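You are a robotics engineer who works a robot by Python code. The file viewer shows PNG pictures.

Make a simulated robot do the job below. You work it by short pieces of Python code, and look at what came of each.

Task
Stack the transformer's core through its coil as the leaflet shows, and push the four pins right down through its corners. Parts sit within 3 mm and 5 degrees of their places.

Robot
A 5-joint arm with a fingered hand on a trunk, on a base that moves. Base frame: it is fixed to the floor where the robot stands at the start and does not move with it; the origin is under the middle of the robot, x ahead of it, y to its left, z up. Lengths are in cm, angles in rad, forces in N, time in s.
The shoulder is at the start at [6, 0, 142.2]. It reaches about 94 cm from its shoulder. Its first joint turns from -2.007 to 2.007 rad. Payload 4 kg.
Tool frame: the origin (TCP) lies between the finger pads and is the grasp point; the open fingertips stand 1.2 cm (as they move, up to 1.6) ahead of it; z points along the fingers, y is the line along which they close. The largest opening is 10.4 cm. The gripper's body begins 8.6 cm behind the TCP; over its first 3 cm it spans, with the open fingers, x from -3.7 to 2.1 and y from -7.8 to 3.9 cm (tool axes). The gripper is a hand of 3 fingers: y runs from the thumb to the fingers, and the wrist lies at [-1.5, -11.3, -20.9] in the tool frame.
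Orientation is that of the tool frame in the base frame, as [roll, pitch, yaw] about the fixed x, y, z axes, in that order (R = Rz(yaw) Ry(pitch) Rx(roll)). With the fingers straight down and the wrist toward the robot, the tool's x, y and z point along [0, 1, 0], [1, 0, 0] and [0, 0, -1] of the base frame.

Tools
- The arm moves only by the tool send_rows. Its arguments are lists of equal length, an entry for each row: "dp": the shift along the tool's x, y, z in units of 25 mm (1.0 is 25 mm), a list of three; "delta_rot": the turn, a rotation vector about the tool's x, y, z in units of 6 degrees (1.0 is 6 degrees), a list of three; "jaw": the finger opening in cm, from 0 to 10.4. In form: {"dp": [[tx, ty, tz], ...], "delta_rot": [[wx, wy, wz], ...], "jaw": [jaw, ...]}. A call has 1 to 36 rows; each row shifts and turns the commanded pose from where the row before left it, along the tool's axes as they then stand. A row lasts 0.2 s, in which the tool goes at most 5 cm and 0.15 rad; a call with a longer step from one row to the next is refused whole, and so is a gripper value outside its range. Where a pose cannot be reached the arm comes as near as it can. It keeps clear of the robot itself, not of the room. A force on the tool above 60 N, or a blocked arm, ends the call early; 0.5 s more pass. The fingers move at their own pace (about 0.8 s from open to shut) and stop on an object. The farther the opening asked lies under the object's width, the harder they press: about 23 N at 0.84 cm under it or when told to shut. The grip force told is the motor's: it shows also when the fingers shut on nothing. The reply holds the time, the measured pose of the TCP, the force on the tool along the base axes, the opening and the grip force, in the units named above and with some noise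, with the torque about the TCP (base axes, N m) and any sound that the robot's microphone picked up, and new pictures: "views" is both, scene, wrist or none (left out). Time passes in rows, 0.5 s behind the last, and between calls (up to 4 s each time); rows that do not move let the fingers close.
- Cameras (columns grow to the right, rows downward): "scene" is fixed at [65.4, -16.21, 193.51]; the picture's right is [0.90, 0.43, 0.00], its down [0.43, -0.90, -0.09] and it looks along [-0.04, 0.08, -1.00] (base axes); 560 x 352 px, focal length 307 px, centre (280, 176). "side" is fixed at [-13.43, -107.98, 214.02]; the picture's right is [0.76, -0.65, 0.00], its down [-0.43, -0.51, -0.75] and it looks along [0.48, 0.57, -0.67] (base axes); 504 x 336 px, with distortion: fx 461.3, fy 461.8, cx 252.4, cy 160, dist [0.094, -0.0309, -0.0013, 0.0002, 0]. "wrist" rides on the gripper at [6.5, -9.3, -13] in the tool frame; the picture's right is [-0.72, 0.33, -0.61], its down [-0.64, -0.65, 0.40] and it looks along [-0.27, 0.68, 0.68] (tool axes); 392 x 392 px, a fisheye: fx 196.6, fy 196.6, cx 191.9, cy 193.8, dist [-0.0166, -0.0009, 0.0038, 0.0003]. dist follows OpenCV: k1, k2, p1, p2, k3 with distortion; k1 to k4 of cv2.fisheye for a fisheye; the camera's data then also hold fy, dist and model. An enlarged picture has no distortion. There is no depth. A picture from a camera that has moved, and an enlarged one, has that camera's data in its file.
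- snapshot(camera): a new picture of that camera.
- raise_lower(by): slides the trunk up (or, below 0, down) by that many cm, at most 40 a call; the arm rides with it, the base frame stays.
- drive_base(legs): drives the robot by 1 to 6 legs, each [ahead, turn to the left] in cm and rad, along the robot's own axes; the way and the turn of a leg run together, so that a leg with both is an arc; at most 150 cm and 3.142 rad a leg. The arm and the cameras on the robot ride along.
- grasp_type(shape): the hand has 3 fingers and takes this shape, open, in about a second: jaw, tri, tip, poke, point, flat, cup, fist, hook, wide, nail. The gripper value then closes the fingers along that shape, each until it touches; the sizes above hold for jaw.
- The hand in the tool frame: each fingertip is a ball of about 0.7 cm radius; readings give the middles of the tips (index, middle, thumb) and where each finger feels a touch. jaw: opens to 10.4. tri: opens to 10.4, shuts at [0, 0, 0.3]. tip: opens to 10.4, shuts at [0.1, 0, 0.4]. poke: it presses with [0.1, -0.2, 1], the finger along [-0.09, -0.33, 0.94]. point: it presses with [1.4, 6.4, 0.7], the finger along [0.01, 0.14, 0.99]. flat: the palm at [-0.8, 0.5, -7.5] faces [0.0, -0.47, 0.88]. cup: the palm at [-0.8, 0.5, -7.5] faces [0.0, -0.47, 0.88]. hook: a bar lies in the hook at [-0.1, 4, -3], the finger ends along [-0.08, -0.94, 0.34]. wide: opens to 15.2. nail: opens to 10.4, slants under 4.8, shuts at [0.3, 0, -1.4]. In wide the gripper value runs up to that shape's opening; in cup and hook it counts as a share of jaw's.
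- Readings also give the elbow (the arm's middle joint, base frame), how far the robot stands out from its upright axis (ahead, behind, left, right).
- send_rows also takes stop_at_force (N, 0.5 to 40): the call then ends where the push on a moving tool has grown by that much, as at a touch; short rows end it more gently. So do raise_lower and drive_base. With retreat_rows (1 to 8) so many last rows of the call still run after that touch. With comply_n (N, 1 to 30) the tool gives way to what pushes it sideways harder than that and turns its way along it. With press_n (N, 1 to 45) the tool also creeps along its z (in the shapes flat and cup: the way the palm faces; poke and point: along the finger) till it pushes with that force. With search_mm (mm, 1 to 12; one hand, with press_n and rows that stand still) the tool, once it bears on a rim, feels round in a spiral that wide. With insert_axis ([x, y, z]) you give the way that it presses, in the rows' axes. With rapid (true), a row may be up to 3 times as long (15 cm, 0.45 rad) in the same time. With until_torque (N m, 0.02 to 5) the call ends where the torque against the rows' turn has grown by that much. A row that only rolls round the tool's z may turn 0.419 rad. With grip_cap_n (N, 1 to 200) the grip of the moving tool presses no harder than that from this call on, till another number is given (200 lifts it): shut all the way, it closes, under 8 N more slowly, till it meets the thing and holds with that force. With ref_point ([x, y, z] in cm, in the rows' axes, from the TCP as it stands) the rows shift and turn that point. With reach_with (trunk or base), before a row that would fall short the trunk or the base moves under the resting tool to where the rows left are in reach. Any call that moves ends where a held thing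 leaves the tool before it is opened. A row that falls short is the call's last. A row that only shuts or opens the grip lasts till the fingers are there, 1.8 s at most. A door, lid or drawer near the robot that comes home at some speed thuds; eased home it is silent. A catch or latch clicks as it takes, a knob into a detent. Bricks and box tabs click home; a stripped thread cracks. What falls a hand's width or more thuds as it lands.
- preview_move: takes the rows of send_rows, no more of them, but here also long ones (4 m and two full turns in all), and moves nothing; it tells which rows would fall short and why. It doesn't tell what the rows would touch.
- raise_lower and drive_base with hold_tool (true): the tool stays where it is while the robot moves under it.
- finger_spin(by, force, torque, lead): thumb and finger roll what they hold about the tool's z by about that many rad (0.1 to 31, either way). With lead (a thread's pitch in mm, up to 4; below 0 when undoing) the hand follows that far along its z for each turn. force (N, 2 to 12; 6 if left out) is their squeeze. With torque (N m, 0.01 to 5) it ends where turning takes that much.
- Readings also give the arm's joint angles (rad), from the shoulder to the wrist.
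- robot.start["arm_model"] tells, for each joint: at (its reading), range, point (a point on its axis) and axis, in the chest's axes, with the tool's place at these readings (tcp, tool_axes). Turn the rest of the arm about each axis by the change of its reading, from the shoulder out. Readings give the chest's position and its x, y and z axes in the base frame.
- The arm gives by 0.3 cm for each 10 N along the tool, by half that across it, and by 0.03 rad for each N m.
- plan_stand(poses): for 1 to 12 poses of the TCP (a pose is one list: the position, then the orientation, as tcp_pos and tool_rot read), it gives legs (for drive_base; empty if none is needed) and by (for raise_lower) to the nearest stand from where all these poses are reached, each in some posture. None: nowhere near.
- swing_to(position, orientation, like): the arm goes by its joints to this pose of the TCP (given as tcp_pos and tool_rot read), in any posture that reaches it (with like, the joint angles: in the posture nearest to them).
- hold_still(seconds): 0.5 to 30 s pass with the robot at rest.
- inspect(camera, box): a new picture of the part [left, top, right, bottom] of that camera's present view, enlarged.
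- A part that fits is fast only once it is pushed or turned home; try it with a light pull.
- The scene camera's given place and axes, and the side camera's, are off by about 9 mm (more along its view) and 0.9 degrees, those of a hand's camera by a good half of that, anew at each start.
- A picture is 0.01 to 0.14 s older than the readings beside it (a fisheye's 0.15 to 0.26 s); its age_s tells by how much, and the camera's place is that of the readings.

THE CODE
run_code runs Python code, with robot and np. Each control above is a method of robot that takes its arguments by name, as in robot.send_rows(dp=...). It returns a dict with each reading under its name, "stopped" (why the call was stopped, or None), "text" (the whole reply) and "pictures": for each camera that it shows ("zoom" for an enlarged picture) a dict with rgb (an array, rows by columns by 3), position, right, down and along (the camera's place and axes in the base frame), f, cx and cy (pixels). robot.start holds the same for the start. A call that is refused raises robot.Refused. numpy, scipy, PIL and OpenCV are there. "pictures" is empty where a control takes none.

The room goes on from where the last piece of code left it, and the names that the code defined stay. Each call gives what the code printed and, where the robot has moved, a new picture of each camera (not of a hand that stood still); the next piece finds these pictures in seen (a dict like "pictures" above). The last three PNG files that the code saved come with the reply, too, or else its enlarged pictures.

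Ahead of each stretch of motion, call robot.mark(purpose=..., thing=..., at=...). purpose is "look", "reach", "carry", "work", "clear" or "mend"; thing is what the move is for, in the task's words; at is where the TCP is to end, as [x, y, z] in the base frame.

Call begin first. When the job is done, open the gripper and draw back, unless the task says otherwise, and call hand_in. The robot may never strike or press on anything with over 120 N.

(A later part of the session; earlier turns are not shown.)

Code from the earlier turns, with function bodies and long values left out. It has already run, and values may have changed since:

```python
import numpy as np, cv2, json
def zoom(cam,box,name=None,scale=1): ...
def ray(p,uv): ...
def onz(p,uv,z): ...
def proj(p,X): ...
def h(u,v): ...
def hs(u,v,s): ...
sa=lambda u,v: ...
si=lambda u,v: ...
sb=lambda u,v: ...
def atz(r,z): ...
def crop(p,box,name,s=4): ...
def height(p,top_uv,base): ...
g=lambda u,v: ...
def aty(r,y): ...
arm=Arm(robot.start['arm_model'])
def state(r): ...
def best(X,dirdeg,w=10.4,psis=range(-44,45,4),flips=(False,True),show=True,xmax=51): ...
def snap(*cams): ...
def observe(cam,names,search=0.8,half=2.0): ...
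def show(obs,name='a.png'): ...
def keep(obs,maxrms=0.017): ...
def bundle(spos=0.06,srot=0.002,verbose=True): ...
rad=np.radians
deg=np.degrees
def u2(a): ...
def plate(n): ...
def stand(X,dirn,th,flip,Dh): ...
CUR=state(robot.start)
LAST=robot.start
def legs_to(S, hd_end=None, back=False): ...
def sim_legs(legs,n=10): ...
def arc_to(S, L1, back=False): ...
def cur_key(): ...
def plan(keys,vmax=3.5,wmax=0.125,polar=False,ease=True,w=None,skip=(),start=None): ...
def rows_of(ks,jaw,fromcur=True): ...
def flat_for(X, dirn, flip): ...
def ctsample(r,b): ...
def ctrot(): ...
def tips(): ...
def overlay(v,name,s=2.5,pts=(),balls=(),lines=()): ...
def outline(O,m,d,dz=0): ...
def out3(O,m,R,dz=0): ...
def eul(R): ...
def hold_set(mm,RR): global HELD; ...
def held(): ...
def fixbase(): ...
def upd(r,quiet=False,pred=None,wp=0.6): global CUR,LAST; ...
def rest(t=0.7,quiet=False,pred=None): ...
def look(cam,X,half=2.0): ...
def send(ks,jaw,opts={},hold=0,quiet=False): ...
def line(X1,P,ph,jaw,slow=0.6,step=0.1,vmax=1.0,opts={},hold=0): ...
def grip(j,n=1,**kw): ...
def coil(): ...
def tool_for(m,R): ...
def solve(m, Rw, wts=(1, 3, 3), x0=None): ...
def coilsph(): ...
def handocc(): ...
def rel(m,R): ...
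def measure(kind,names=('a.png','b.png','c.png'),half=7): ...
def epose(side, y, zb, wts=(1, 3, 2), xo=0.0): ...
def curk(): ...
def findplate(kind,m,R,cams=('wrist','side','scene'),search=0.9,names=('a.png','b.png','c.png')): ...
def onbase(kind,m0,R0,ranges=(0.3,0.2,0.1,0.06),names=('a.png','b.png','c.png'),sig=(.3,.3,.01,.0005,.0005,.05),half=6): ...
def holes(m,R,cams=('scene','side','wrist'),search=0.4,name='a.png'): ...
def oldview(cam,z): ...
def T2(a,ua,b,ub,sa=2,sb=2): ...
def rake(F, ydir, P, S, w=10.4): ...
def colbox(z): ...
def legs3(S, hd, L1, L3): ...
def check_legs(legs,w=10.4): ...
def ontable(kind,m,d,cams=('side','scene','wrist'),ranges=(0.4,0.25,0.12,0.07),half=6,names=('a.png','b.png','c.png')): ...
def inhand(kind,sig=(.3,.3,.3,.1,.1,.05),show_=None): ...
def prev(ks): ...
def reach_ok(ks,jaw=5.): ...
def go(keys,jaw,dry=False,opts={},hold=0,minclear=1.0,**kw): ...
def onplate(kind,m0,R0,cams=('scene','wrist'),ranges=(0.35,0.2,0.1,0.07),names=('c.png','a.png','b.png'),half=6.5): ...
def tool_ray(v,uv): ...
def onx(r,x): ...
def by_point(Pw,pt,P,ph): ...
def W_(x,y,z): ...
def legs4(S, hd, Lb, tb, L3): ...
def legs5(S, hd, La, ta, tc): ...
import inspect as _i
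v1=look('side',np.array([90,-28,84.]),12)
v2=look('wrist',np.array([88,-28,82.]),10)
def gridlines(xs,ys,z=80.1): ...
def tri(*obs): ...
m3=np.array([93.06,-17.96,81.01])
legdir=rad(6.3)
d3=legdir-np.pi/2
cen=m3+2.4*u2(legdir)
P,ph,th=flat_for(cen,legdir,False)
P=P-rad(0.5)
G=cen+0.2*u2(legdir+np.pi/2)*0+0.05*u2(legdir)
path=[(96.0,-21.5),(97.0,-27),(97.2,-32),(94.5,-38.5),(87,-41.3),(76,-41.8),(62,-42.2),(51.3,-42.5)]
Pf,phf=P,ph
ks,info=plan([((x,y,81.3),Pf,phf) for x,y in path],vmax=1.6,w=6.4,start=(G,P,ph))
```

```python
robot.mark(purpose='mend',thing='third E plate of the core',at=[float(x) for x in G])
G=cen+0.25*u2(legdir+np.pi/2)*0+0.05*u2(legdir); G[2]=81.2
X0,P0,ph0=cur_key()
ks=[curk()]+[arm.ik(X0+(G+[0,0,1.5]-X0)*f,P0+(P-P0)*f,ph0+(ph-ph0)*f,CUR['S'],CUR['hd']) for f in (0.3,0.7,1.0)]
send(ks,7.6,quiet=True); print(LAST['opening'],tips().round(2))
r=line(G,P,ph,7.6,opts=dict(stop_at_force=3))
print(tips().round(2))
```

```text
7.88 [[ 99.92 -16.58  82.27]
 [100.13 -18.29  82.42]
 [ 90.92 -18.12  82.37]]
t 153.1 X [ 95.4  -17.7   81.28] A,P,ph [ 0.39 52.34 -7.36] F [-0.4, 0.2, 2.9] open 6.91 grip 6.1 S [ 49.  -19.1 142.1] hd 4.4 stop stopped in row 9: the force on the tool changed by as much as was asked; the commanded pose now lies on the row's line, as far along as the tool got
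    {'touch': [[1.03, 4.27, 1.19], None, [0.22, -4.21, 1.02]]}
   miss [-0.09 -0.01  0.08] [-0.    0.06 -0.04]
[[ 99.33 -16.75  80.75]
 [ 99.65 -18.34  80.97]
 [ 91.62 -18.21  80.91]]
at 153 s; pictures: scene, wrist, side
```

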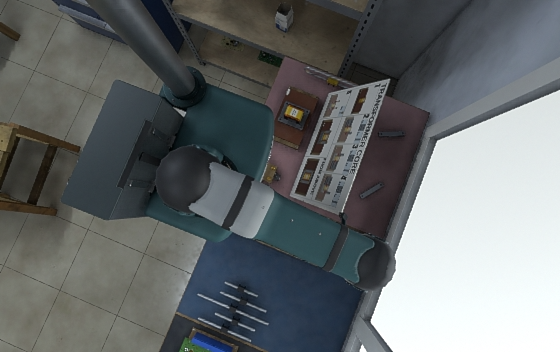

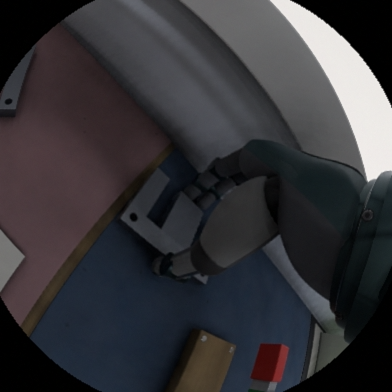

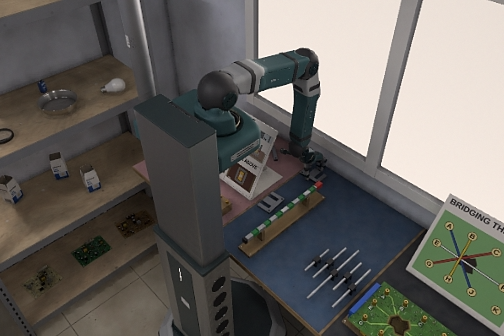

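```python
print(LAST['fingertips'])
res=ontable('E',m3,d3,cams=('side','wrist'),names=('a.png','b.png'),ranges=(0.2,0.12,0.07),half=4.5)
```

```text
[[0.56, 4.0, 0.51], [-1.07, 4.15, 0.42], [-0.07, -3.82, 0.34]]
side [ 93.094 -17.941  81.01 ] -83.8 209 191
wrist [ 93.053 -17.942  81.004] -83.88 159 135
at 153 s; pictures: a.png, b.png
```

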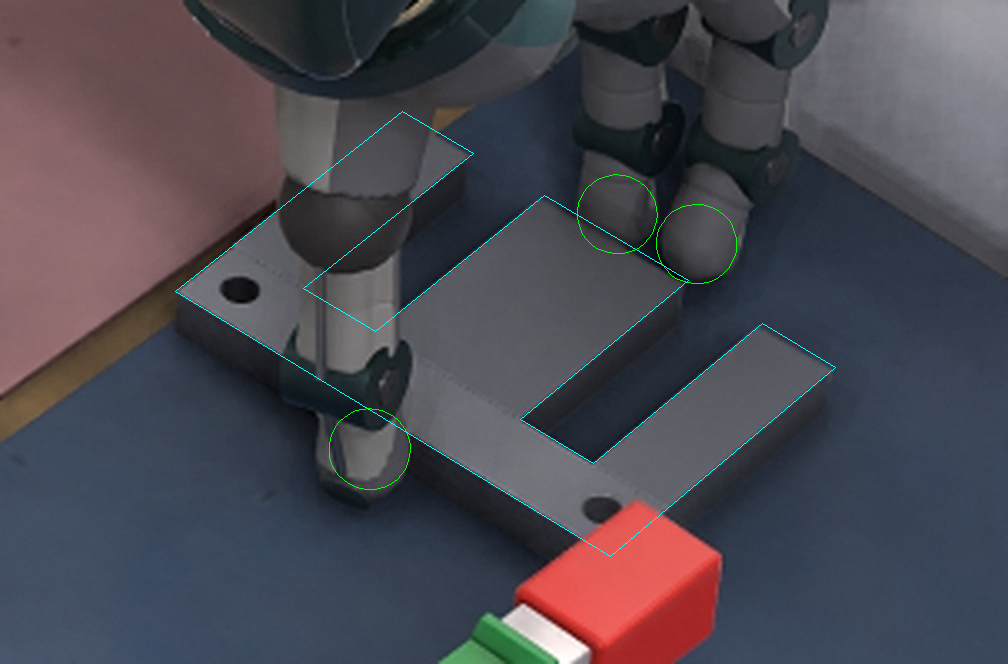

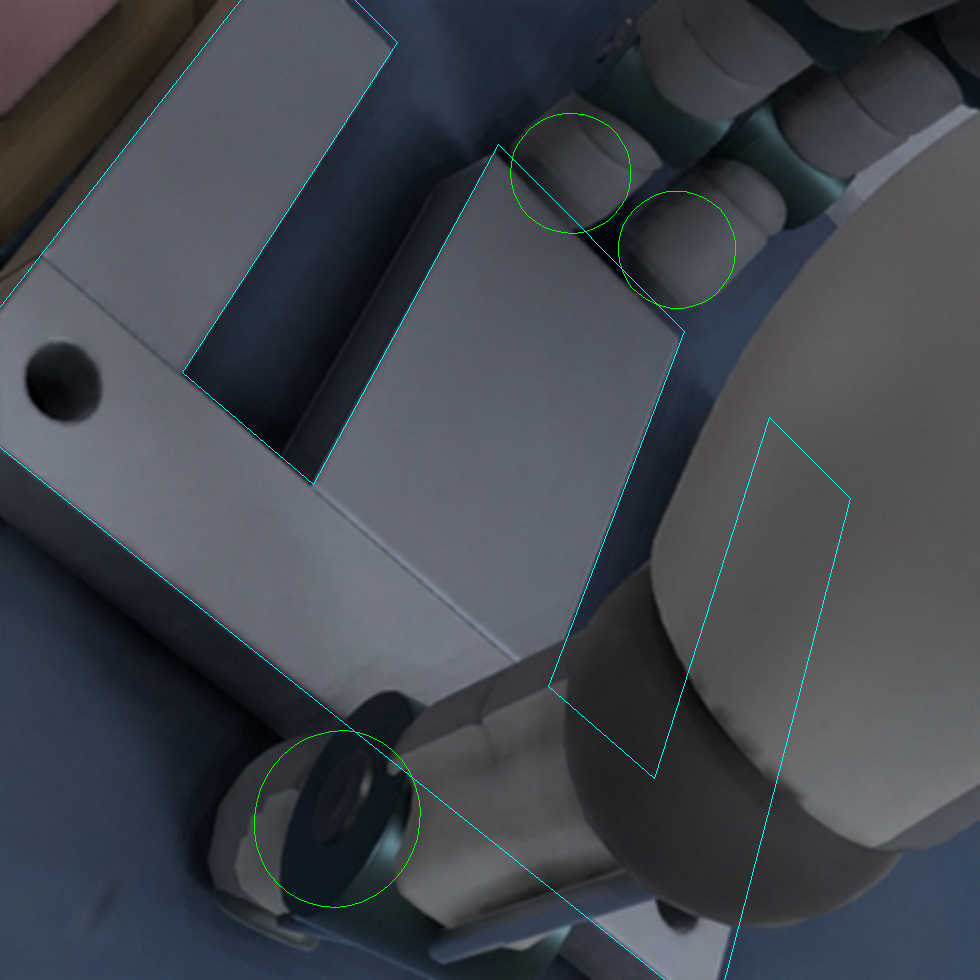

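```python
r=grip(5.0,2,grip_cap_n=14)
print(LAST['fingertips'])
res=ontable('E',m3,d3,cams=('side','wrist'),names=(None,None),ranges=(0.2,0.12,0.07))
hold_set(res['wrist'][0],Rz(res['wrist'][1])); print(HELD[0].round(2))
X0,P0,ph0=cur_key(); z=X0[2]
path1=[(95.7,-21.5),(96.3,-27),(96.5,-32)]
ks,info=plan([((x,y,z),P0,ph0+rad(1.0)) for x,y in path1],vmax=1.2,w=6.4); print(info, reach_ok(ks))
```

```text
t 153.9 X [ 95.41 -17.7   81.28] A,P,ph [ 0.39 52.33 -7.37] F [-0.2, 0.4, 1.7] open 5.96 grip 14.3 S [ 49.  -19.1 142.1] hd 4.4 stop None
    {'mean force': [-0.39, -0.3, 2.94], 'touch': [[0.67, 3.25, 0.63], [-1.17, 3.14, 0.53], [-0.06, -3.31, 0.5]]}
[[0.57, 3.69, 0.42], [-1.07, 3.71, 0.42], [0.05, -3.72, 0.3]]
side [ 93.088 -17.946  81.01 ] -83.79 209 195
wrist [ 93.039 -17.942  81.006] -83.87 179 161
[ 0.04 -2.38  0.25]
{'n': 13, 'ok': True, 'clear': (1.3, 'frame'), 'zmin': np.float64(81.28), 'Dmax': np.float64(54.9), 'q': array([ 0.37,  1.59,  0.  ,  1.54,  0.  , -0.65, -0.11])} True
at 154 s; pictures: scene, wrist, side, 624_zoom.png, 625_zoom.png
```

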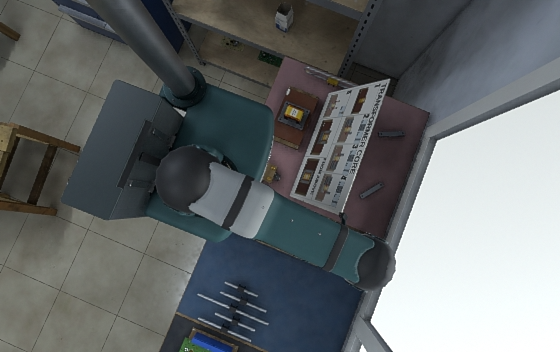

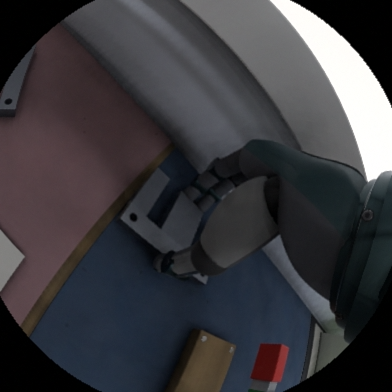

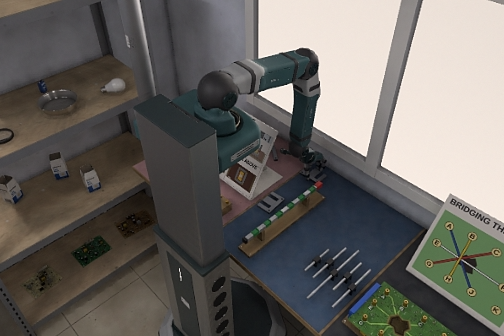

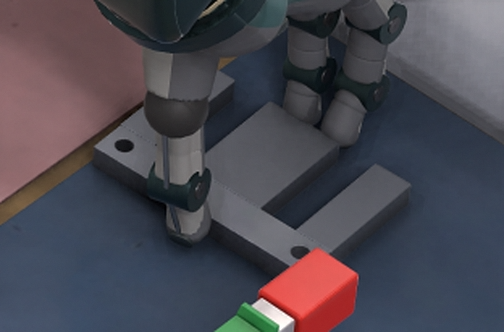

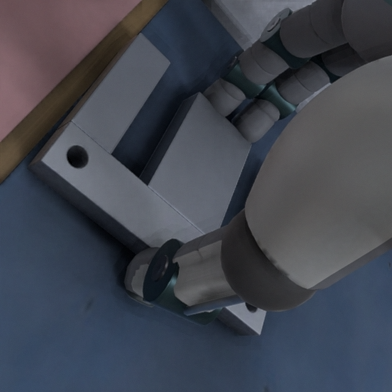

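```python
robot.mark(purpose='carry',thing='third E plate of the core',at=[51.3,-42.5,81.3])
ks,info=plan([((x,y,z),P0,ph0) for x,y in path1],vmax=1.2,w=6.4)
r=send(ks,5.0,opts=dict(press_n=1.5))
print(LAST['fingertips'])
a,b=inhand('E',show_='a.png',sig=(.5,.3,.3,.1,.1,.1))
```

```text
t 157.0 X [ 96.57 -31.87  81.41] A,P,ph [-16.35  52.34  -7.21] F [0.5, 1.6, 0.3] open 5.9 grip 13.9 S [ 49.1 -19.1 142.1] hd 4.4 stop None
    {'touch': [[0.6, 3.19, 0.49], [-1.22, 3.22, 0.4], [0.0, -3.23, 0.36]]}
   miss [0.07 0.13 0.13] [ 0.09 -0.02 -0.05]
[[0.48, 3.64, 0.32], [-1.07, 3.71, 0.42], [0.05, -3.72, 0.3]]
in tool [ 0.03  -2.372  0.327] [   0.16   -0.01 -100.53] [-0.14 -0.14  0.19] 178 tips [[0.48, 3.64, 0.32], [-1.07, 3.71, 0.42], [0.05, -3.72, 0.3]]
at 157 s; pictures: scene, wrist, side, a.png
```

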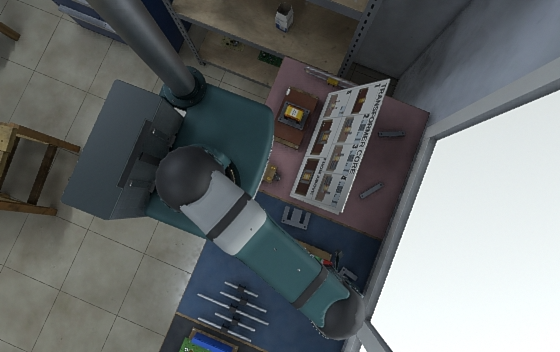

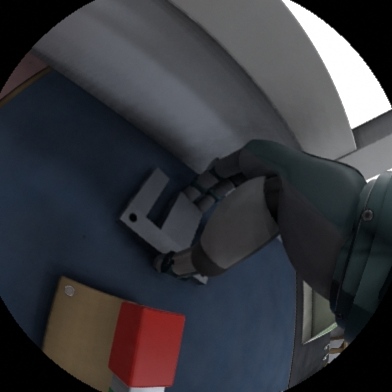

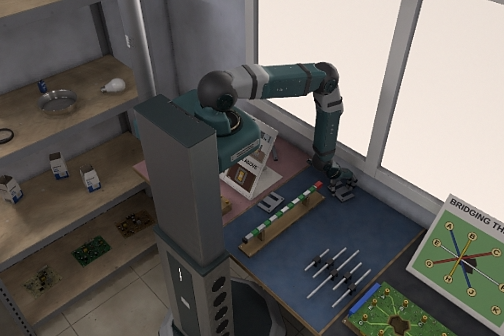

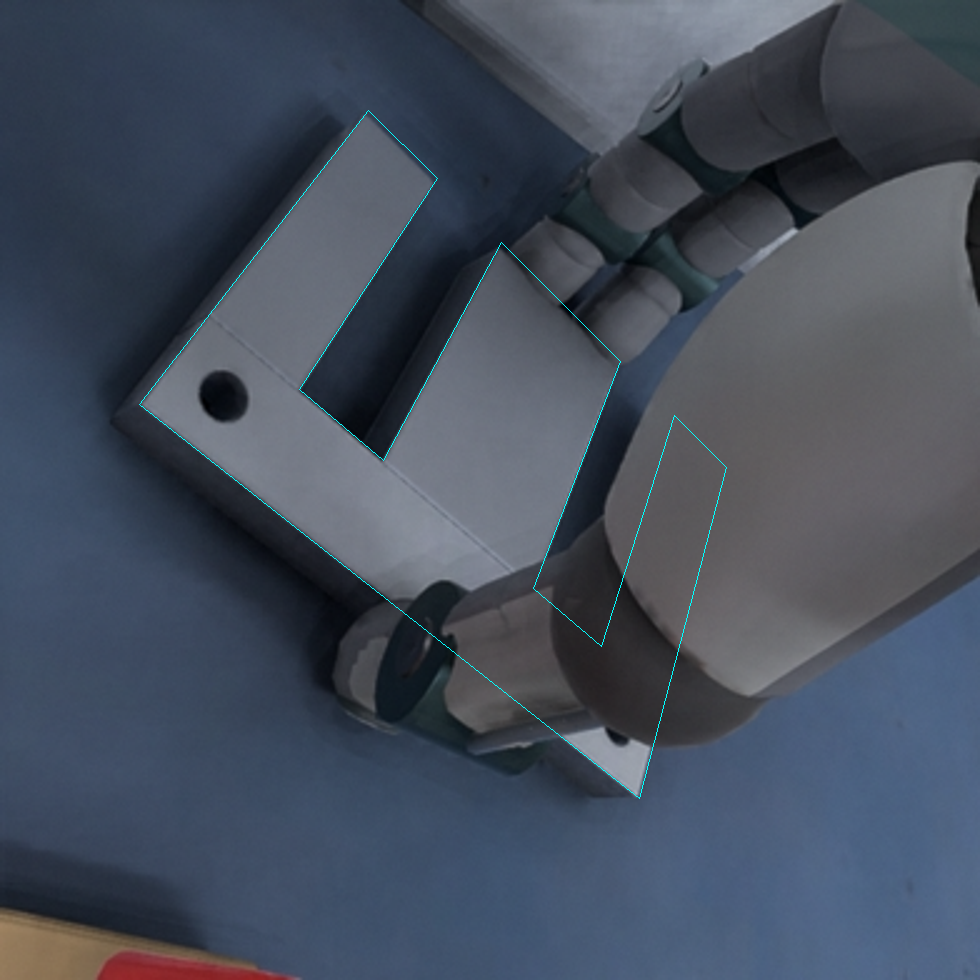

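```python
X0,P0,ph0=cur_key(); z=X0[2]-0.03
path2=[(94.0,-38.0),(87,-40.8),(76,-41.4),(62,-41.9),(51.0,-42.2)]
ks,info=plan([((x,y,z),P0,ph0) for x,y in path2],vmax=1.8,wmax=0.07,w=6.4); print(info)
assert reach_ok(ks) and info['clear'][0]>1
r=send(ks,5.0,opts=dict(press_n=1.5))
print(LAST['fingertips'])
a,b=inhand('E',show_='a.png',sig=(.5,.3,.3,.1,.1,.1))
```

```text
{'n': 30, 'ok': True, 'clear': (1.3, 'frame'), 'zmin': np.float64(81.38), 'Dmax': np.float64(55.0), 'q': array([ 1.61,  1.78,  0.  ,  2.08,  0.  , -1.38, -0.13])}
t 163.5 X [ 51.21 -42.37  81.39] A,P,ph [-87.44  52.21  -6.97] F [1.2, 0.0, 0.1] open 5.82 grip 13.6 S [ 49.1 -19.1 142.1] hd 4.4 stop None
    {'touch': [[0.57, 3.23, 0.35], [-1.01, 3.17, 0.5], [0.15, -3.21, 0.33]]}
   miss [ 0.21 -0.17  0.02] [-0.12 -0.16  0.17]
[[0.48, 3.64, 0.32], [-1.03, 3.62, 0.4], [0.17, -3.66, 0.29]]
in tool [ 0.14  -2.34   0.363] [  -0.45   -0.18 -172.31] [ 0.54  0.49 -0.29] 174 tips [[0.48, 3.64, 0.32], [-1.03, 3.62, 0.4], [0.17, -3.66, 0.29]]
at 163 s; pictures: scene, wrist, side, a.png
```

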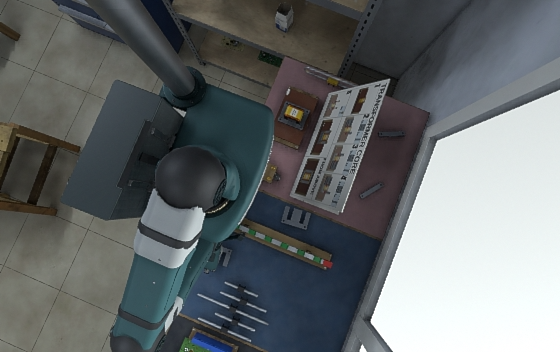

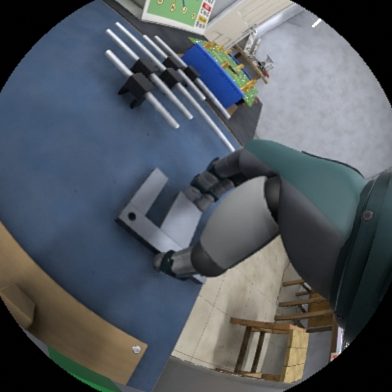

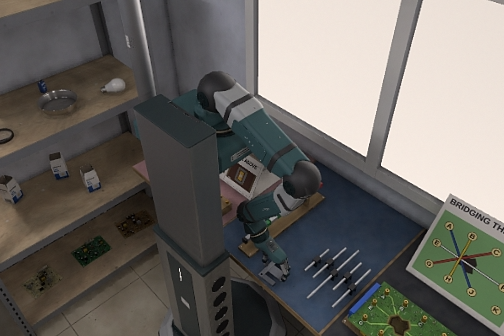

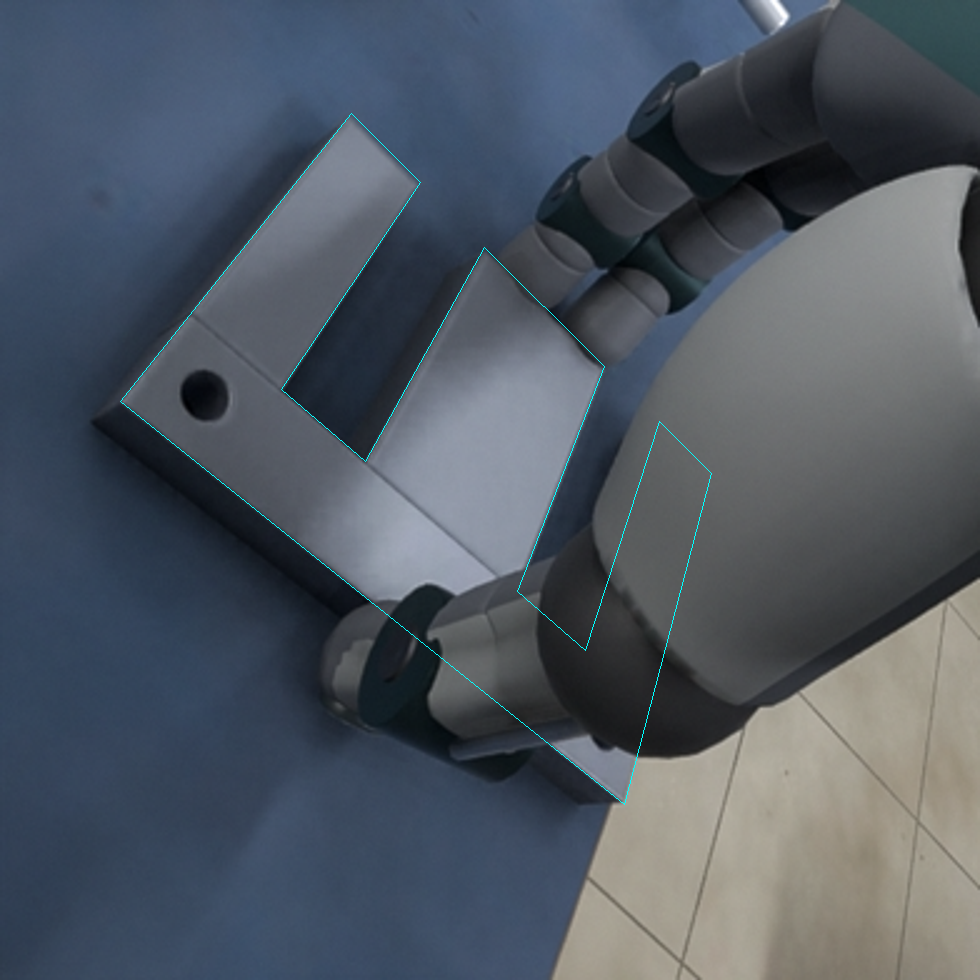

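```python
res=ontable('E',held()[0]*[1,1,0]+[0,0,81.01],np.arctan2(held()[1][1,0],held()[1][0,0]),cams=('side','wrist'),names=(None,None),ranges=(0.3,0.2,0.12,0.07))
E3pose=res['side']
def pushsim(c,th,path,mu=0.8,r=0.68,rho=2.65,n=60):
    # path: list of (finger-pair middle xy, pair direction); quasi-static slider, two round pushers
    from scipy.optimize import minimize
    c=np.array(c[:2],float); out=[]
    pts=[(np.array(a[0])+(np.array(b[0])-np.array(a[0]))*t,a[1]+(b[1]-a[1])*t) for a,b in zip(path,path[1:]) for t in np.arange(0,1,0.04/max(np.linalg.norm(np.array(b[0])-np.array(a[0])),0.5))]
    fing=lambda p,a:[p+s*0.86*np.array([np.cos(a),np.sin(a)]) for s in (-1,1)]
    for (p0,a0),(p1,a1) in zip(pts,pts[1:]):
        R=np.array([[np.cos(th),-np.sin(th)],[np.sin(th),np.cos(th)]]); cs=[]
        for f0,f1 in zip(fing(p0,a0),fing(p1,a1)):
            l=R.T@(f0-c); q=np.clip(l,[-4.8,-.8],[4.8,.8]); d=np.linalg.norm(l-q)
            if d<r+0.06 and d>1e-6:
                nn=R@((q-l)/d); t=np.array([-nn[1],nn[0]]); a=R@q
                cs.append((np.array([*nn,(a[0]*nn[1]-a[1]*nn[0])/rho]),np.array([*t,(a[0]*t[1]-a[1]*t[0])/rho]),nn@(f1-f0)-(d-r),t@(f1-f0)))
        v=np.zeros(3); L=np.zeros((len(cs),2))
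        for it in range(40):
            for i,(Jn,Jt,bn,bt) in enumerate(cs):
                ln=max(0,L[i,0]+(bn-Jn@v)/(Jn@Jn)); v+=Jn*(ln-L[i,0]); L[i,0]=ln
                lt=np.clip(L[i,1]+(bt-Jt@v)/(Jt@Jt),-mu*ln,mu*ln); v+=Jt*(lt-L[i,1]); L[i,1]=lt
        c=c+v[:2]; th+=v[2]/rho; out.append([*p1,*c,th])
    return np.array(out)
S=CUR['S']
for nm,F,yd in (('I3 start',(93.3,8.0,81.1),rad(120)),('I3 mid',(94.5,3,81.1),rad(110)),('I3 b',(93,-5,81.1),rad(110)),('I3 end',(92.3,-17,81.1),rad(110)),('I2 start',(90.3,28.3,81.1),rad(112)),('I2 mid',(91,12,81.1),rad(110))):
    for dz in (0,-8):
      for Pd in (78,82,86,90):
        k=rake(np.array(F),yd,rad(Pd),S+[0,0,dz]); print(nm,dz,Pd,k['ok'],round(k['D'],1),'ph',round(float(deg(k['ph']))),'xtilt',round(float(deg(np.arcsin(k['R'][2,0]))),1),clear(k,10.4),clear(k,10.4,('frame','wall')),k['q'].round(2))
print(arm.rng)
```

```text
side [ 50.949 -40.029  81.01 ] -172.17 185 171
wrist [ 50.998 -40.032  81.009] -172.17 182 171
I3 start 0 78 True 58.4 ph -90 xtilt -12.0 (3.2, 'leaflet') (3.2, 'leaflet') [-0.53  1.49  0.    1.38  0.    0.07 -1.56]
I3 start 0 82 True 59.8 ph -90 xtilt -8.0 (2.4, 'frame') (4.2, 'leaflet') [-0.53  1.51  0.    1.3   0.    0.2  -1.56]
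I3 start 0 86 True 61.3 ph -90 xtilt -4.0 (0.9, 'frame') (5.2, 'strut') [-0.53  1.53  0.    1.21  0.    0.33 -1.56]
I3 start 0 90 True 62.9 ph -90 xtilt 0.0 (-0.8, 'frame') (5.8, 'strut') [-0.53  1.57  0.    1.11  0.    0.46 -1.56]
I3 start -8 78 True 54.1 ph -90 xtilt -12.0 (3.2, 'leaflet') (3.2, 'leaflet') [-0.53  1.26  0.    1.58  0.    0.09 -1.56]
I3 start -8 82 True 55.7 ph -90 xtilt -8.0 (2.4, 'frame') (4.2, 'leaflet') [-0.53  1.28  0.    1.51  0.    0.21 -1.56]
I3 start -8 86 True 57.3 ph -90 xtilt -4.0 (0.9, 'frame') (5.2, 'strut') [-0.53  1.3   0.    1.43  0.    0.34 -1.56]
I3 start -8 90 True 59.0 ph -90 xtilt 0.0 (-0.8, 'frame') (5.8, 'strut') [-0.53  1.33  0.    1.34  0.    0.47 -1.56]
I3 mid 0 78 True 57.2 ph -85 xtilt -12.0 (2.7, 'leaflet') (2.7, 'leaflet') [-0.43  1.47  0.    1.43  0.    0.03 -1.49]
I3 mid 0 82 True 58.6 ph -85 xtilt -8.0 (1.7, 'frame') (3.7, 'leaflet') [-0.43  1.49  0.    1.36  0.    0.15 -1.49]
I3 mid 0 86 True 60.1 ph -85 xtilt -4.0 (0.1, 'frame') (5.0, 'leaflet') [-0.43  1.51  0.    1.28  0.    0.28 -1.49]
I3 mid 0 90 True 61.7 ph -85 xtilt 0.0 (-1.6, 'frame') (6.3, 'leaflet') [-0.43  1.54  0.    1.19  0.    0.41 -1.49]
I3 mid -8 78 True 52.9 ph -85 xtilt -12.0 (2.7, 'leaflet') (2.7, 'leaflet') [-0.43  1.25  0.    1.64  0.    0.05 -1.49]
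I3 mid -8 82 True 54.4 ph -85 xtilt -8.0 (1.7, 'frame') (3.7, 'leaflet') [-0.43  1.26  0.    1.57  0.    0.17 -1.49]
I3 mid -8 86 True 56.0 ph -85 xtilt -4.0 (0.1, 'frame') (5.0, 'leaflet') [-0.43  1.28  0.    1.49  0.    0.3  -1.49]
I3 mid -8 90 True 57.8 ph -85 xtilt 0.0 (-1.6, 'frame') (6.3, 'leaflet') [-0.43  1.31  0.    1.41  0.    0.42 -1.49]
I3 b 0 78 True 53.9 ph -93 xtilt -12.0 (2.2, 'leaflet') (2.2, 'leaflet') [-0.29  1.44  0.    1.59  0.   -0.1  -1.63]
I3 b 0 82 True 55.2 ph -93 xtilt -8.0 (2.6, 'leaflet') (2.6, 'leaflet') [-0.29  1.44  0.    1.53  0.    0.03 -1.63]
I3 b 0 86 True 56.6 ph -93 xtilt -4.0 (2.2, 'frame') (3.4, 'leaflet') [-0.29  1.46  0.    1.46  0.    0.15 -1.63]
I3 b 0 90 True 58.2 ph -93 xtilt 0.0 (0.3, 'frame') (4.5, 'leaflet') [-0.29  1.48  0.    1.38  0.    0.28 -1.63]
I3 b -8 78 True 49.2 ph -93 xtilt -12.0 (2.2, 'leaflet') (2.2, 'leaflet') [-0.29  1.21  0.    1.79  0.   -0.07 -1.63]
I3 b -8 82 True 50.7 ph -93 xtilt -8.0 (2.6, 'leaflet') (2.6, 'leaflet') [-0.29  1.22  0.    1.73  0.    0.06 -1.63]
I3 b -8 86 True 52.3 ph -93 xtilt -4.0 (2.2, 'frame') (3.4, 'leaflet') [-0.29  1.23  0.    1.66  0.    0.18 -1.63]
I3 b -8 90 True 54.0 ph -93 xtilt 0.0 (0.3, 'frame') (4.5, 'leaflet') [-0.29  1.25  0.    1.59  0.    0.3  -1.63]
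I3 end 0 78 True 51.8 ph -107 xtilt -11.4 (3.8, 'rail') (3.8, 'rail') [-0.04  1.42  0.    1.69  0.   -0.17 -1.88]
I3 end 0 82 True 53.1 ph -108 xtilt -7.6 (4.4, 'rail') (4.4, 'rail') [-0.04  1.42  0.    1.63  0.   -0.05 -1.88]
I3 end 0 86 True 54.5 ph -108 xtilt -3.8 (3.6, 'frame') (4.9, 'rail') [-0.04  1.43  0.    1.56  0.    0.07 -1.88]
I3 end 0 90 True 56.0 ph -108 xtilt 0.0 (1.7, 'frame') (5.4, 'rail') [-0.04  1.45  0.    1.49  0.    0.2  -1.88]
I3 end -8 78 True 46.9 ph -107 xtilt -11.4 (3.8, 'rail') (3.8, 'rail') [-0.04  1.19  0.    1.88  0.   -0.14 -1.88]
I3 end -8 82 True 48.4 ph -108 xtilt -7.6 (4.4, 'rail') (4.4, 'rail') [-0.04  1.19  0.    1.82  0.   -0.02 -1.88]
I3 end -8 86 True 50.0 ph -108 xtilt -3.8 (3.6, 'frame') (4.9, 'rail') [-0.04  1.21  0.    1.76  0.    0.1  -1.88]
I3 end -8 90 True 51.6 ph -108 xtilt 0.0 (1.7, 'frame') (5.4, 'rail') [-0.04  1.22  0.    1.69  0.    0.23 -1.88]
I2 start 0 78 True 67.2 ph -65 xtilt -10.8 (2.2, 'leaflet') (2.2, 'leaflet') [-0.83  1.71  0.    0.76  0.    0.46 -1.13]
I2 start 0 82 True 68.7 ph -65 xtilt -7.2 (2.7, 'leaflet') (2.7, 'leaflet') [-0.83  1.79  0.    0.57  0.    0.64 -1.13]
I2 start 0 86 False 70.3 ph -64 xtilt -3.6 (2.5, 'frame') (3.5, 'leaflet') [-0.83  1.96  0.    0.21  0.    0.9  -1.12]
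I2 start 0 90 False 71.9 ph -64 xtilt 0.0 (1.1, 'frame') (4.6, 'leaflet') [-0.83  1.95  0.    0.21  0.    0.98 -1.12]
I2 start -8 78 True 63.5 ph -65 xtilt -10.8 (2.2, 'leaflet') (2.2, 'leaflet') [-0.83  1.45  0.    1.07  0.    0.41 -1.13]
I2 start -8 82 True 65.1 ph -65 xtilt -7.2 (2.7, 'leaflet') (2.7, 'leaflet') [-0.83  1.49  0.    0.95  0.    0.56 -1.13]
I2 start -8 86 True 66.8 ph -64 xtilt -3.6 (2.5, 'frame') (3.5, 'leaflet') [-0.83  1.56  0.    0.8   0.    0.71 -1.12]
I2 start -8 90 True 68.6 ph -64 xtilt 0.0 (1.1, 'frame') (4.6, 'leaflet') [-0.83  1.65  0.    0.59  0.    0.9  -1.12]
I2 mid 0 78 True 58.5 ph -75 xtilt -11.6 (0.8, 'leaflet') (0.8, 'leaflet') [-0.61  1.49  0.    1.37  0.    0.07 -1.31]
I2 mid 0 82 True 59.9 ph -75 xtilt -7.7 (1.5, 'leaflet') (1.5, 'leaflet') [-0.61  1.51  0.    1.3   0.    0.2  -1.31]
I2 mid 0 86 True 61.4 ph -75 xtilt -3.9 (2.4, 'leaflet') (2.4, 'leaflet') [-0.61  1.53  0.    1.21  0.    0.33 -1.31]
I2 mid 0 90 True 63.0 ph -75 xtilt 0.0 (1.3, 'frame') (3.8, 'leaflet') [-0.61  1.57  0.    1.11  0.    0.47 -1.31]
I2 mid -8 78 True 54.2 ph -75 xtilt -11.6 (0.8, 'leaflet') (0.8, 'leaflet') [-0.61  1.26  0.    1.58  0.    0.09 -1.31]
I2 mid -8 82 True 55.7 ph -75 xtilt -7.7 (1.5, 'leaflet') (1.5, 'leaflet') [-0.61  1.28  0.    1.51  0.    0.21 -1.31]
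I2 mid -8 86 True 57.4 ph -75 xtilt -3.9 (2.4, 'leaflet') (2.4, 'leaflet') [-0.61  1.3   0.    1.43  0.    0.34 -1.31]
I2 mid -8 90 True 59.1 ph -75 xtilt 0.0 (1.3, 'frame') (3.8, 'leaflet') [-0.61  1.34  0.    1.34  0.    0.47 -1.31]
[[-1.955  1.955]
 [-0.314  2.705]
 [ 0.     0.   ]
 [ 0.035  2.566]
 [ 0.     0.   ]
 [-2.007  2.007]
 [-3.002  3.002]]
at 163 s; pictures: 639_zoom.png, 640_zoom.png
```

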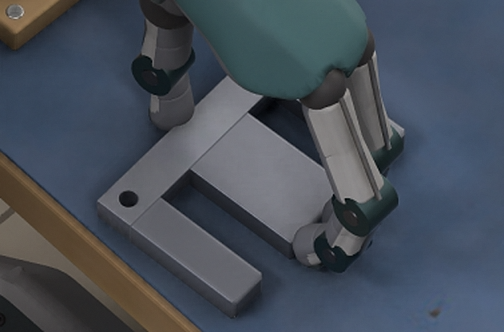

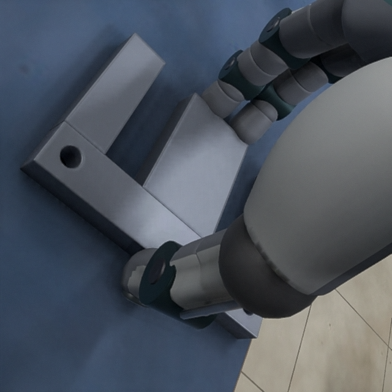

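```python
def stroke(c,th,th1,turn,off,dev,end,gap=0.8,th0=None):
    # plate centre runs on a curve from c while turning th->th1 over 'turn' cm, then straight to 'end'; returns finger-pair path
    c=np.array(c[:2],float); e=lambda a:np.array([np.cos(a),np.sin(a)]); P_=[]; b0=th-np.pi/2-dev
    n=int(np.ceil(turn)); cs=[c]; ths=[th]
    bend=np.arctan2(*(np.array(end)-c)[::-1])
    for it in range(4):
        cs=[c]; ths=[th]
        for i in range(n):
            t=(i+.5)/n; cs.append(cs[-1]+turn/n*e(b0+(bend-b0)*t)); ths.append(th+(th1-th)*(i+1)/n)
        bend=np.arctan2(*(np.array(end)-cs[-1])[::-1])
    offs=list(off[0]+(off[1]-off[0])*np.linspace(0,1,n+1)**2)
    L=np.linalg.norm(np.array(end)-cs[-1]); m=int(np.ceil(L/1.2)); a=cs[-1]
    for i in range(m): cs.append(a+(np.array(end)-a)*(i+1)/m); ths.append(th1); offs.append(off[1])
    path=[(c_+e(t+np.pi/2)*1.48+e(t)*o,t) for c_,t,o in zip(cs,ths,offs)]
    return [(path[0][0]-gap*e(b0),path[0][1])]+path
def trial(c,th,path,show=False):
    out=[]
    for mu in (0.5,1.0):
        for dx in (-0.25,0,0.25):
            o=pushsim(np.array(c[:2])+dx*np.array([np.cos(th),np.sin(th)]),th,path,mu=mu); out.append((*o[-1,2:4].round(1),round(float(deg(o[-1,4])))))
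    return [tuple(float(x) for x in t) for t in out]
cI3,tI3=np.array([92.39,2.95]),rad(56.1); cI2,tI2=np.array([90.57,25.63]),rad(27.7)
for turn,off,dev in ((9,(0.8,0.5),15),(9,(1.0,0.5),20),(7,(1.1,0.5),15),(7,(1.3,0.6),10)):
    p=stroke(cI3,tI3,rad(18),turn,off,rad(dev),(92.6,-18.8)); print(turn,off,dev,'xmax',max(a[0][0] for a in p).round(1),trial(cI3,tI3,p))
for turn,off,dev in ((6,(0.5,0.25),15),(6,(0.6,0.3),20)):
    p=stroke(cI2,tI2,rad(18),turn,off,rad(dev),(92.6,-14.6)); print('I2',turn,off,dev,trial(cI2,tI2,p))
```

```text
9 (0.8, 0.5) 15 xmax 94.8 [(92.7, -18.8, 18.0), (92.9, -18.7, 18.0), (93.1, -18.6, 18.0), (92.5, -18.8, 18.0), (92.7, -18.7, 18.0), (93.0, -18.7, 18.0)]
9 (1.0, 0.5) 20 xmax 94.6 [(92.4, -18.8, 18.0), (92.6, -18.8, 18.0), (92.9, -18.7, 18.0), (92.3, -18.9, 18.0), (92.6, -18.8, 18.0), (92.8, -18.7, 18.0)]
7 (1.1, 0.5) 15 xmax 94.5 [(92.3, -18.9, 18.0), (92.5, -18.8, 18.0), (92.7, -18.7, 18.0), (92.2, -18.9, 18.0), (92.5, -18.8, 18.0), (92.7, -18.7, 18.0)]
7 (1.3, 0.6) 10 xmax 94.8 [(92.3, -18.9, 18.0), (92.5, -18.8, 18.0), (92.7, -18.7, 18.0), (92.1, -18.9, 18.0), (92.4, -18.8, 18.0), (92.6, -18.8, 18.0)]
I2 6 (0.5, 0.25) 15 [(92.2, -14.7, 18.0), (92.5, -14.6, 18.0), (92.7, -14.5, 18.0), (92.2, -14.7, 18.0), (92.5, -14.6, 18.0), (92.7, -14.5, 18.0)]
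I2 6 (0.6, 0.3) 20 [(92.2, -14.7, 18.0), (92.4, -14.6, 18.0), (92.7, -14.6, 18.0), (92.2, -14.7, 18.0), (92.4, -14.6, 18.0), (92.7, -14.6, 18.0)]
at 163 s; pictures: none, as the robot has not moved
```

```python
FT=np.array([-0.24,5.86,0.33])
def rakeks(path,S,zlow=81.12,Ps=None):
    ks=[]
    if Ps is None:
        Ps=[]
        for (p,a) in path:
            sc=[(min(clear(rake(np.array([*p,81.2]),a+np.pi/2,rad(Pd),S),10.4)[0],2.6)+0.01*Pd,Pd) for Pd in np.arange(78,88.1,1.0) if rake(np.array([*p,81.2]),a+np.pi/2,rad(Pd),S)['ok']]
            Ps.append(max(sc)[1])
        t=np.linspace(-1,1,len(Ps)); Ps=np.polyval(np.polyfit(t,Ps,2),t)
    for (p,a),Pd in zip(path,Ps):
        k=rake(np.array([*p,81.2]),a+np.pi/2,rad(Pd),S); tp=k['X']+np.array([[0.6,5.87,0.27],[-1.1,5.87,0.36]])@k['R'].T
        k=rake(np.array([*p,81.2+zlow-tp[:,2].min()]),a+np.pi/2,rad(Pd),S); ks.append(k)
    return ks
p3=stroke(cI3,tI3,rad(18),8,(1.05,0.5),rad(18),(92.6,-18.8))
k3=rakeks(p3,CUR['S'])
for k in k3[::2]: print((k['X']+k['R']@FT).round(2),deg([k['P'],k['ph']]).round(1),k['ok'],clear(k,10.4),clear(k,10.4,('frame','wall')))
def kk(k): return (k['X'],k['P'],k['ph'])
def rk(F,yd,Pd): return kk(rake(np.array(F,float),rad(yd),rad(Pd),CUR['S']))
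X0,P0,ph0=cur_key(); F0=k3[0]['X']+k3[0]['R']@FT
keys=[(X0+[0.1,-0.2,2.0],P0,ph0),((55,-44.5,88),rad(57),rad(-12)),((70,-42,94),rad(66),rad(-40)),((86,-30,95),rad(76),rad(-75)),rk((92,-10,86.5),122,83),rk((92,-1,84.2),138,84),(k3[0]['X']+[0,0,1.6],k3[0]['P'],k3[0]['ph'])]
ks=go(keys,10.4,dry=True,w=10.4,vmax=3.5)
for k in ks: print(k['X'].round(1),(k['X']+k['R']@FT).round(1),clear(k,10.4))
```

```text
[91.25  5.28 81.19] [  81.5 -116.1] True (1.4, 'strut') (1.4, 'strut')
[92.46  3.87 81.21] [  80.7 -113.6] True (2.0, 'frame') (2.5, 'strut')
[93.6   2.1  81.22] [  80.2 -106.7] True (2.1, 'frame') (3.7, 'strut')
[94.31  0.12 81.22] [ 80.1 -99.9] True (2.5, 'frame') (4.0, 'leaflet')
[94.53 -1.96 81.22] [ 80.2 -93.1] True (2.5, 'frame') (3.0, 'leaflet')
[94.31 -4.19 81.21] [ 80.7 -90.8] True (2.7, 'leaflet') (2.7, 'leaflet')
[94.   -6.56 81.2 ] [ 81.5 -93.4] True (3.0, 'frame') (3.8, 'leaflet')
[93.69 -8.94 81.19] [ 82.5 -96.1] True (3.2, 'frame') (5.0, 'strut')
[ 93.39 -11.31  81.17] [ 83.9 -98.9] True (3.2, 'frame') (5.8, 'leaflet')
[ 93.08 -13.68  81.14] [  85.6 -101.8] True (2.9, 'frame') (6.6, 'rail')
[ 92.77 -16.05  81.12] [  87.6 -104.7] True (2.3, 'frame') (5.5, 'rail')
{'n': 35, 'ok': True, 'clear': (0.8, 'rods'), 'zmin': np.float64(81.39), 'Dmax': np.float64(56.3), 'q': array([-0.44,  1.42,  0.  ,  1.48,  0.  ,  0.09, -2.03])}
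[ 51.2 -42.4  81.4] [ 51.8 -48.2  81.1] (0.8, 'rods')
[ 51.3 -42.5  83.1] [ 51.9 -48.4  82.9] (1.0, 'rods')
[ 52.6 -43.6  86. ] [ 53.7 -49.3  85.5] (2.4, 'rods')
[ 54.5 -44.4  87.7] [ 56.2 -50.   86.9] (3.7, 'rods')
[ 56.3 -44.5  88.9] [ 58.6 -49.8  88. ] (4.7, 'rods')
[ 58.1 -44.4  89.9] [ 61.  -49.4  88.9] (5.6, 'rods')
[ 59.9 -44.2  90.9] [ 63.3 -48.8  89.7] (6.5, 'rods')
[ 61.7 -43.9  91.7] [ 65.6 -48.1  90.4] (7.2, 'rods')
[ 63.4 -43.6  92.4] [ 67.8 -47.3  90.9] (7.9, 'rods')
[ 65.2 -43.2  93. ] [ 69.9 -46.4  91.4] (8.6, 'rods')
[ 66.9 -42.8  93.5] [ 71.9 -45.4  91.7] (9.3, 'rods')
[ 68.7 -42.3  93.8] [ 73.9 -44.3  91.9] (9.9, 'rods')
[ 70.5 -41.8  94.1] [ 75.9 -43.2  92. ] (10.5, 'rods')
[ 72.4 -41.1  94.2] [ 77.7 -41.9  92. ] (11.3, 'rods')
[ 74.2 -40.2  94.4] [ 79.5 -40.3  92. ] (10.9, 'rail')
[ 76.  -39.2  94.5] [ 81.2 -38.6  92. ] (9.4, 'rail')
[ 77.7 -38.   94.7] [ 82.8 -36.8  92. ] (7.9, 'rail')
[ 79.4 -36.6  94.8] [ 84.3 -34.9  92. ] (6.4, 'rail')
[ 81.1 -35.2  94.9] [ 85.7 -32.9  91.9] (5.2, 'rail')
[ 82.7 -33.7  94.9] [ 86.9 -30.9  91.9] (4.3, 'rail')
[ 84.2 -32.1  95. ] [ 87.9 -28.9  91.8] (4.0, 'rail')
[ 85.6 -30.6  95. ] [ 88.8 -27.   91.7] (3.9, 'rail')
[ 86.8 -29.   94.9] [ 89.5 -25.1  91.5] (4.3, 'rail')
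[ 87.9 -27.4  94.7] [ 90.1 -23.3  91.2] (5.0, 'rail')
[ 88.9 -25.9  94.3] [ 90.5 -21.6  90.7] (6.0, 'rail')
[ 89.9 -24.3  93.8] [ 90.9 -19.8  90.1] (7.1, 'rail')
[ 90.8 -22.6  93.2] [ 91.2 -18.1  89.5] (7.0, 'frame')
[ 91.7 -20.7  92.5] [ 91.5 -16.3  88.7] (6.3, 'frame')
[ 92.5 -18.6  91.8] [ 91.7 -14.2  87.9] (5.7, 'frame')
[ 93.2 -16.   91. ] [ 91.9 -11.9  87.1] (5.1, 'frame')
[ 93.9 -12.9  90.1] [92.  -8.9 86.2] (3.8, 'strut')
[94.4 -9.6 89.3] [92.1 -5.9 85.4] (2.8, 'strut')
[94.7 -6.2 88.6] [92.1 -2.7 84.6] (2.1, 'frame')
[94.8 -2.8 87.8] [91.9  0.4 83.9] (1.6, 'frame')
[94.5  0.6 87.1] [91.5  3.7 83.1] (1.5, 'frame')
[94.3  2.3 86.8] [91.3  5.3 82.8] (1.5, 'strut')
at 163 s; pictures: scene, wrist, side
```

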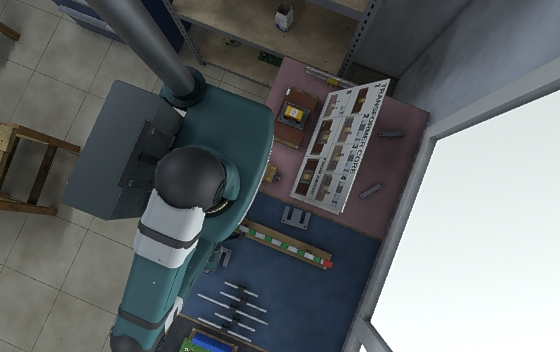

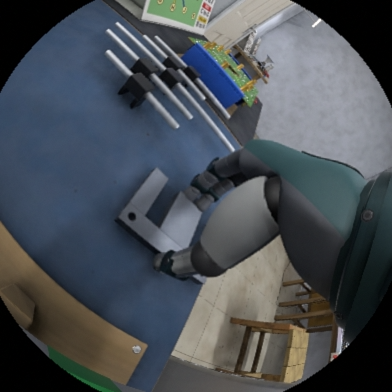

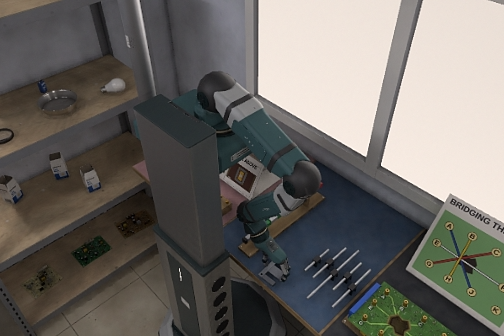

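```python
robot.mark(purpose='clear',thing='third E plate of the core',at=[float(x) for x in X0+[0,0,2]])
grip(7.4,1)
robot.mark(purpose='reach',thing='I plate for layer 2',at=[float(x) for x in k3[0]['X']])
X0,P0,ph0=cur_key()
keys=[(X0+[0.1,-0.2,2.0],P0,ph0),((55,-44.5,88),rad(57),rad(-12)),((70,-42,94),rad(66),rad(-40)),((86,-30,95),rad(76),rad(-75)),rk((92,-6,85.5),128,83)]
ks=go(keys,10.4,dry=True,w=10.4,vmax=3.5,wmax=0.135); n=len(ks)-1
jw=np.interp(np.arange(n),[2,8],[7.4,10.4])
r=send(ks,jw)
print(LAST['fingertips'],tips().round(2))
res=ontable('I',np.array([*cI3,81.01]),tI3,cams=('wrist','scene'),names=('a.png',None))
v=look('side',np.array([90,-5,95.]),20); overlay(v,'b.png',2)
```

```text
t 164.6 X [ 51.17 -42.38  81.4 ] A,P,ph [-87.47  52.21  -6.99] F [0.5, 0.4, 0.2] open 7.61 grip 0.0 S [ 49.  -19.1 142.1] hd 4.4 stop None
    {'mean force': [0.06, -0.05, -0.3]}
{'n': 29, 'ok': True, 'clear': (0.8, 'rods'), 'zmin': np.float64(81.4), 'Dmax': np.float64(52.1), 'q': array([-0.21,  1.31,  0.  ,  1.67,  0.  ,  0.04, -1.94])}
t 170.9 X [94.09 -9.83 89.44] A,P,ph [  16.24   82.98 -111.59] F [-0.7, -0.6, 0.2] open 10.04 grip 0.0 S [ 49.1 -19.1 142.1] hd 4.4 stop None
   miss [-0.1  -0.06  0.01] [ 0.02 -0.01 -0.03]
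[[0.67, 5.77, 0.35], [-1.15, 5.91, 0.44], [0.06, -6.02, 0.23]] [[ 91.32  -6.63  85.44]
 [ 92.73  -5.47  85.49]
 [ 96.66 -13.9   93.06]]
wrist [92.277  3.048 81.01 ] 56.6 26 22
scene [92.133  2.94  81.01 ] 53.68 7 4
at 171 s; pictures: scene, wrist, side, a.png, b.png
```

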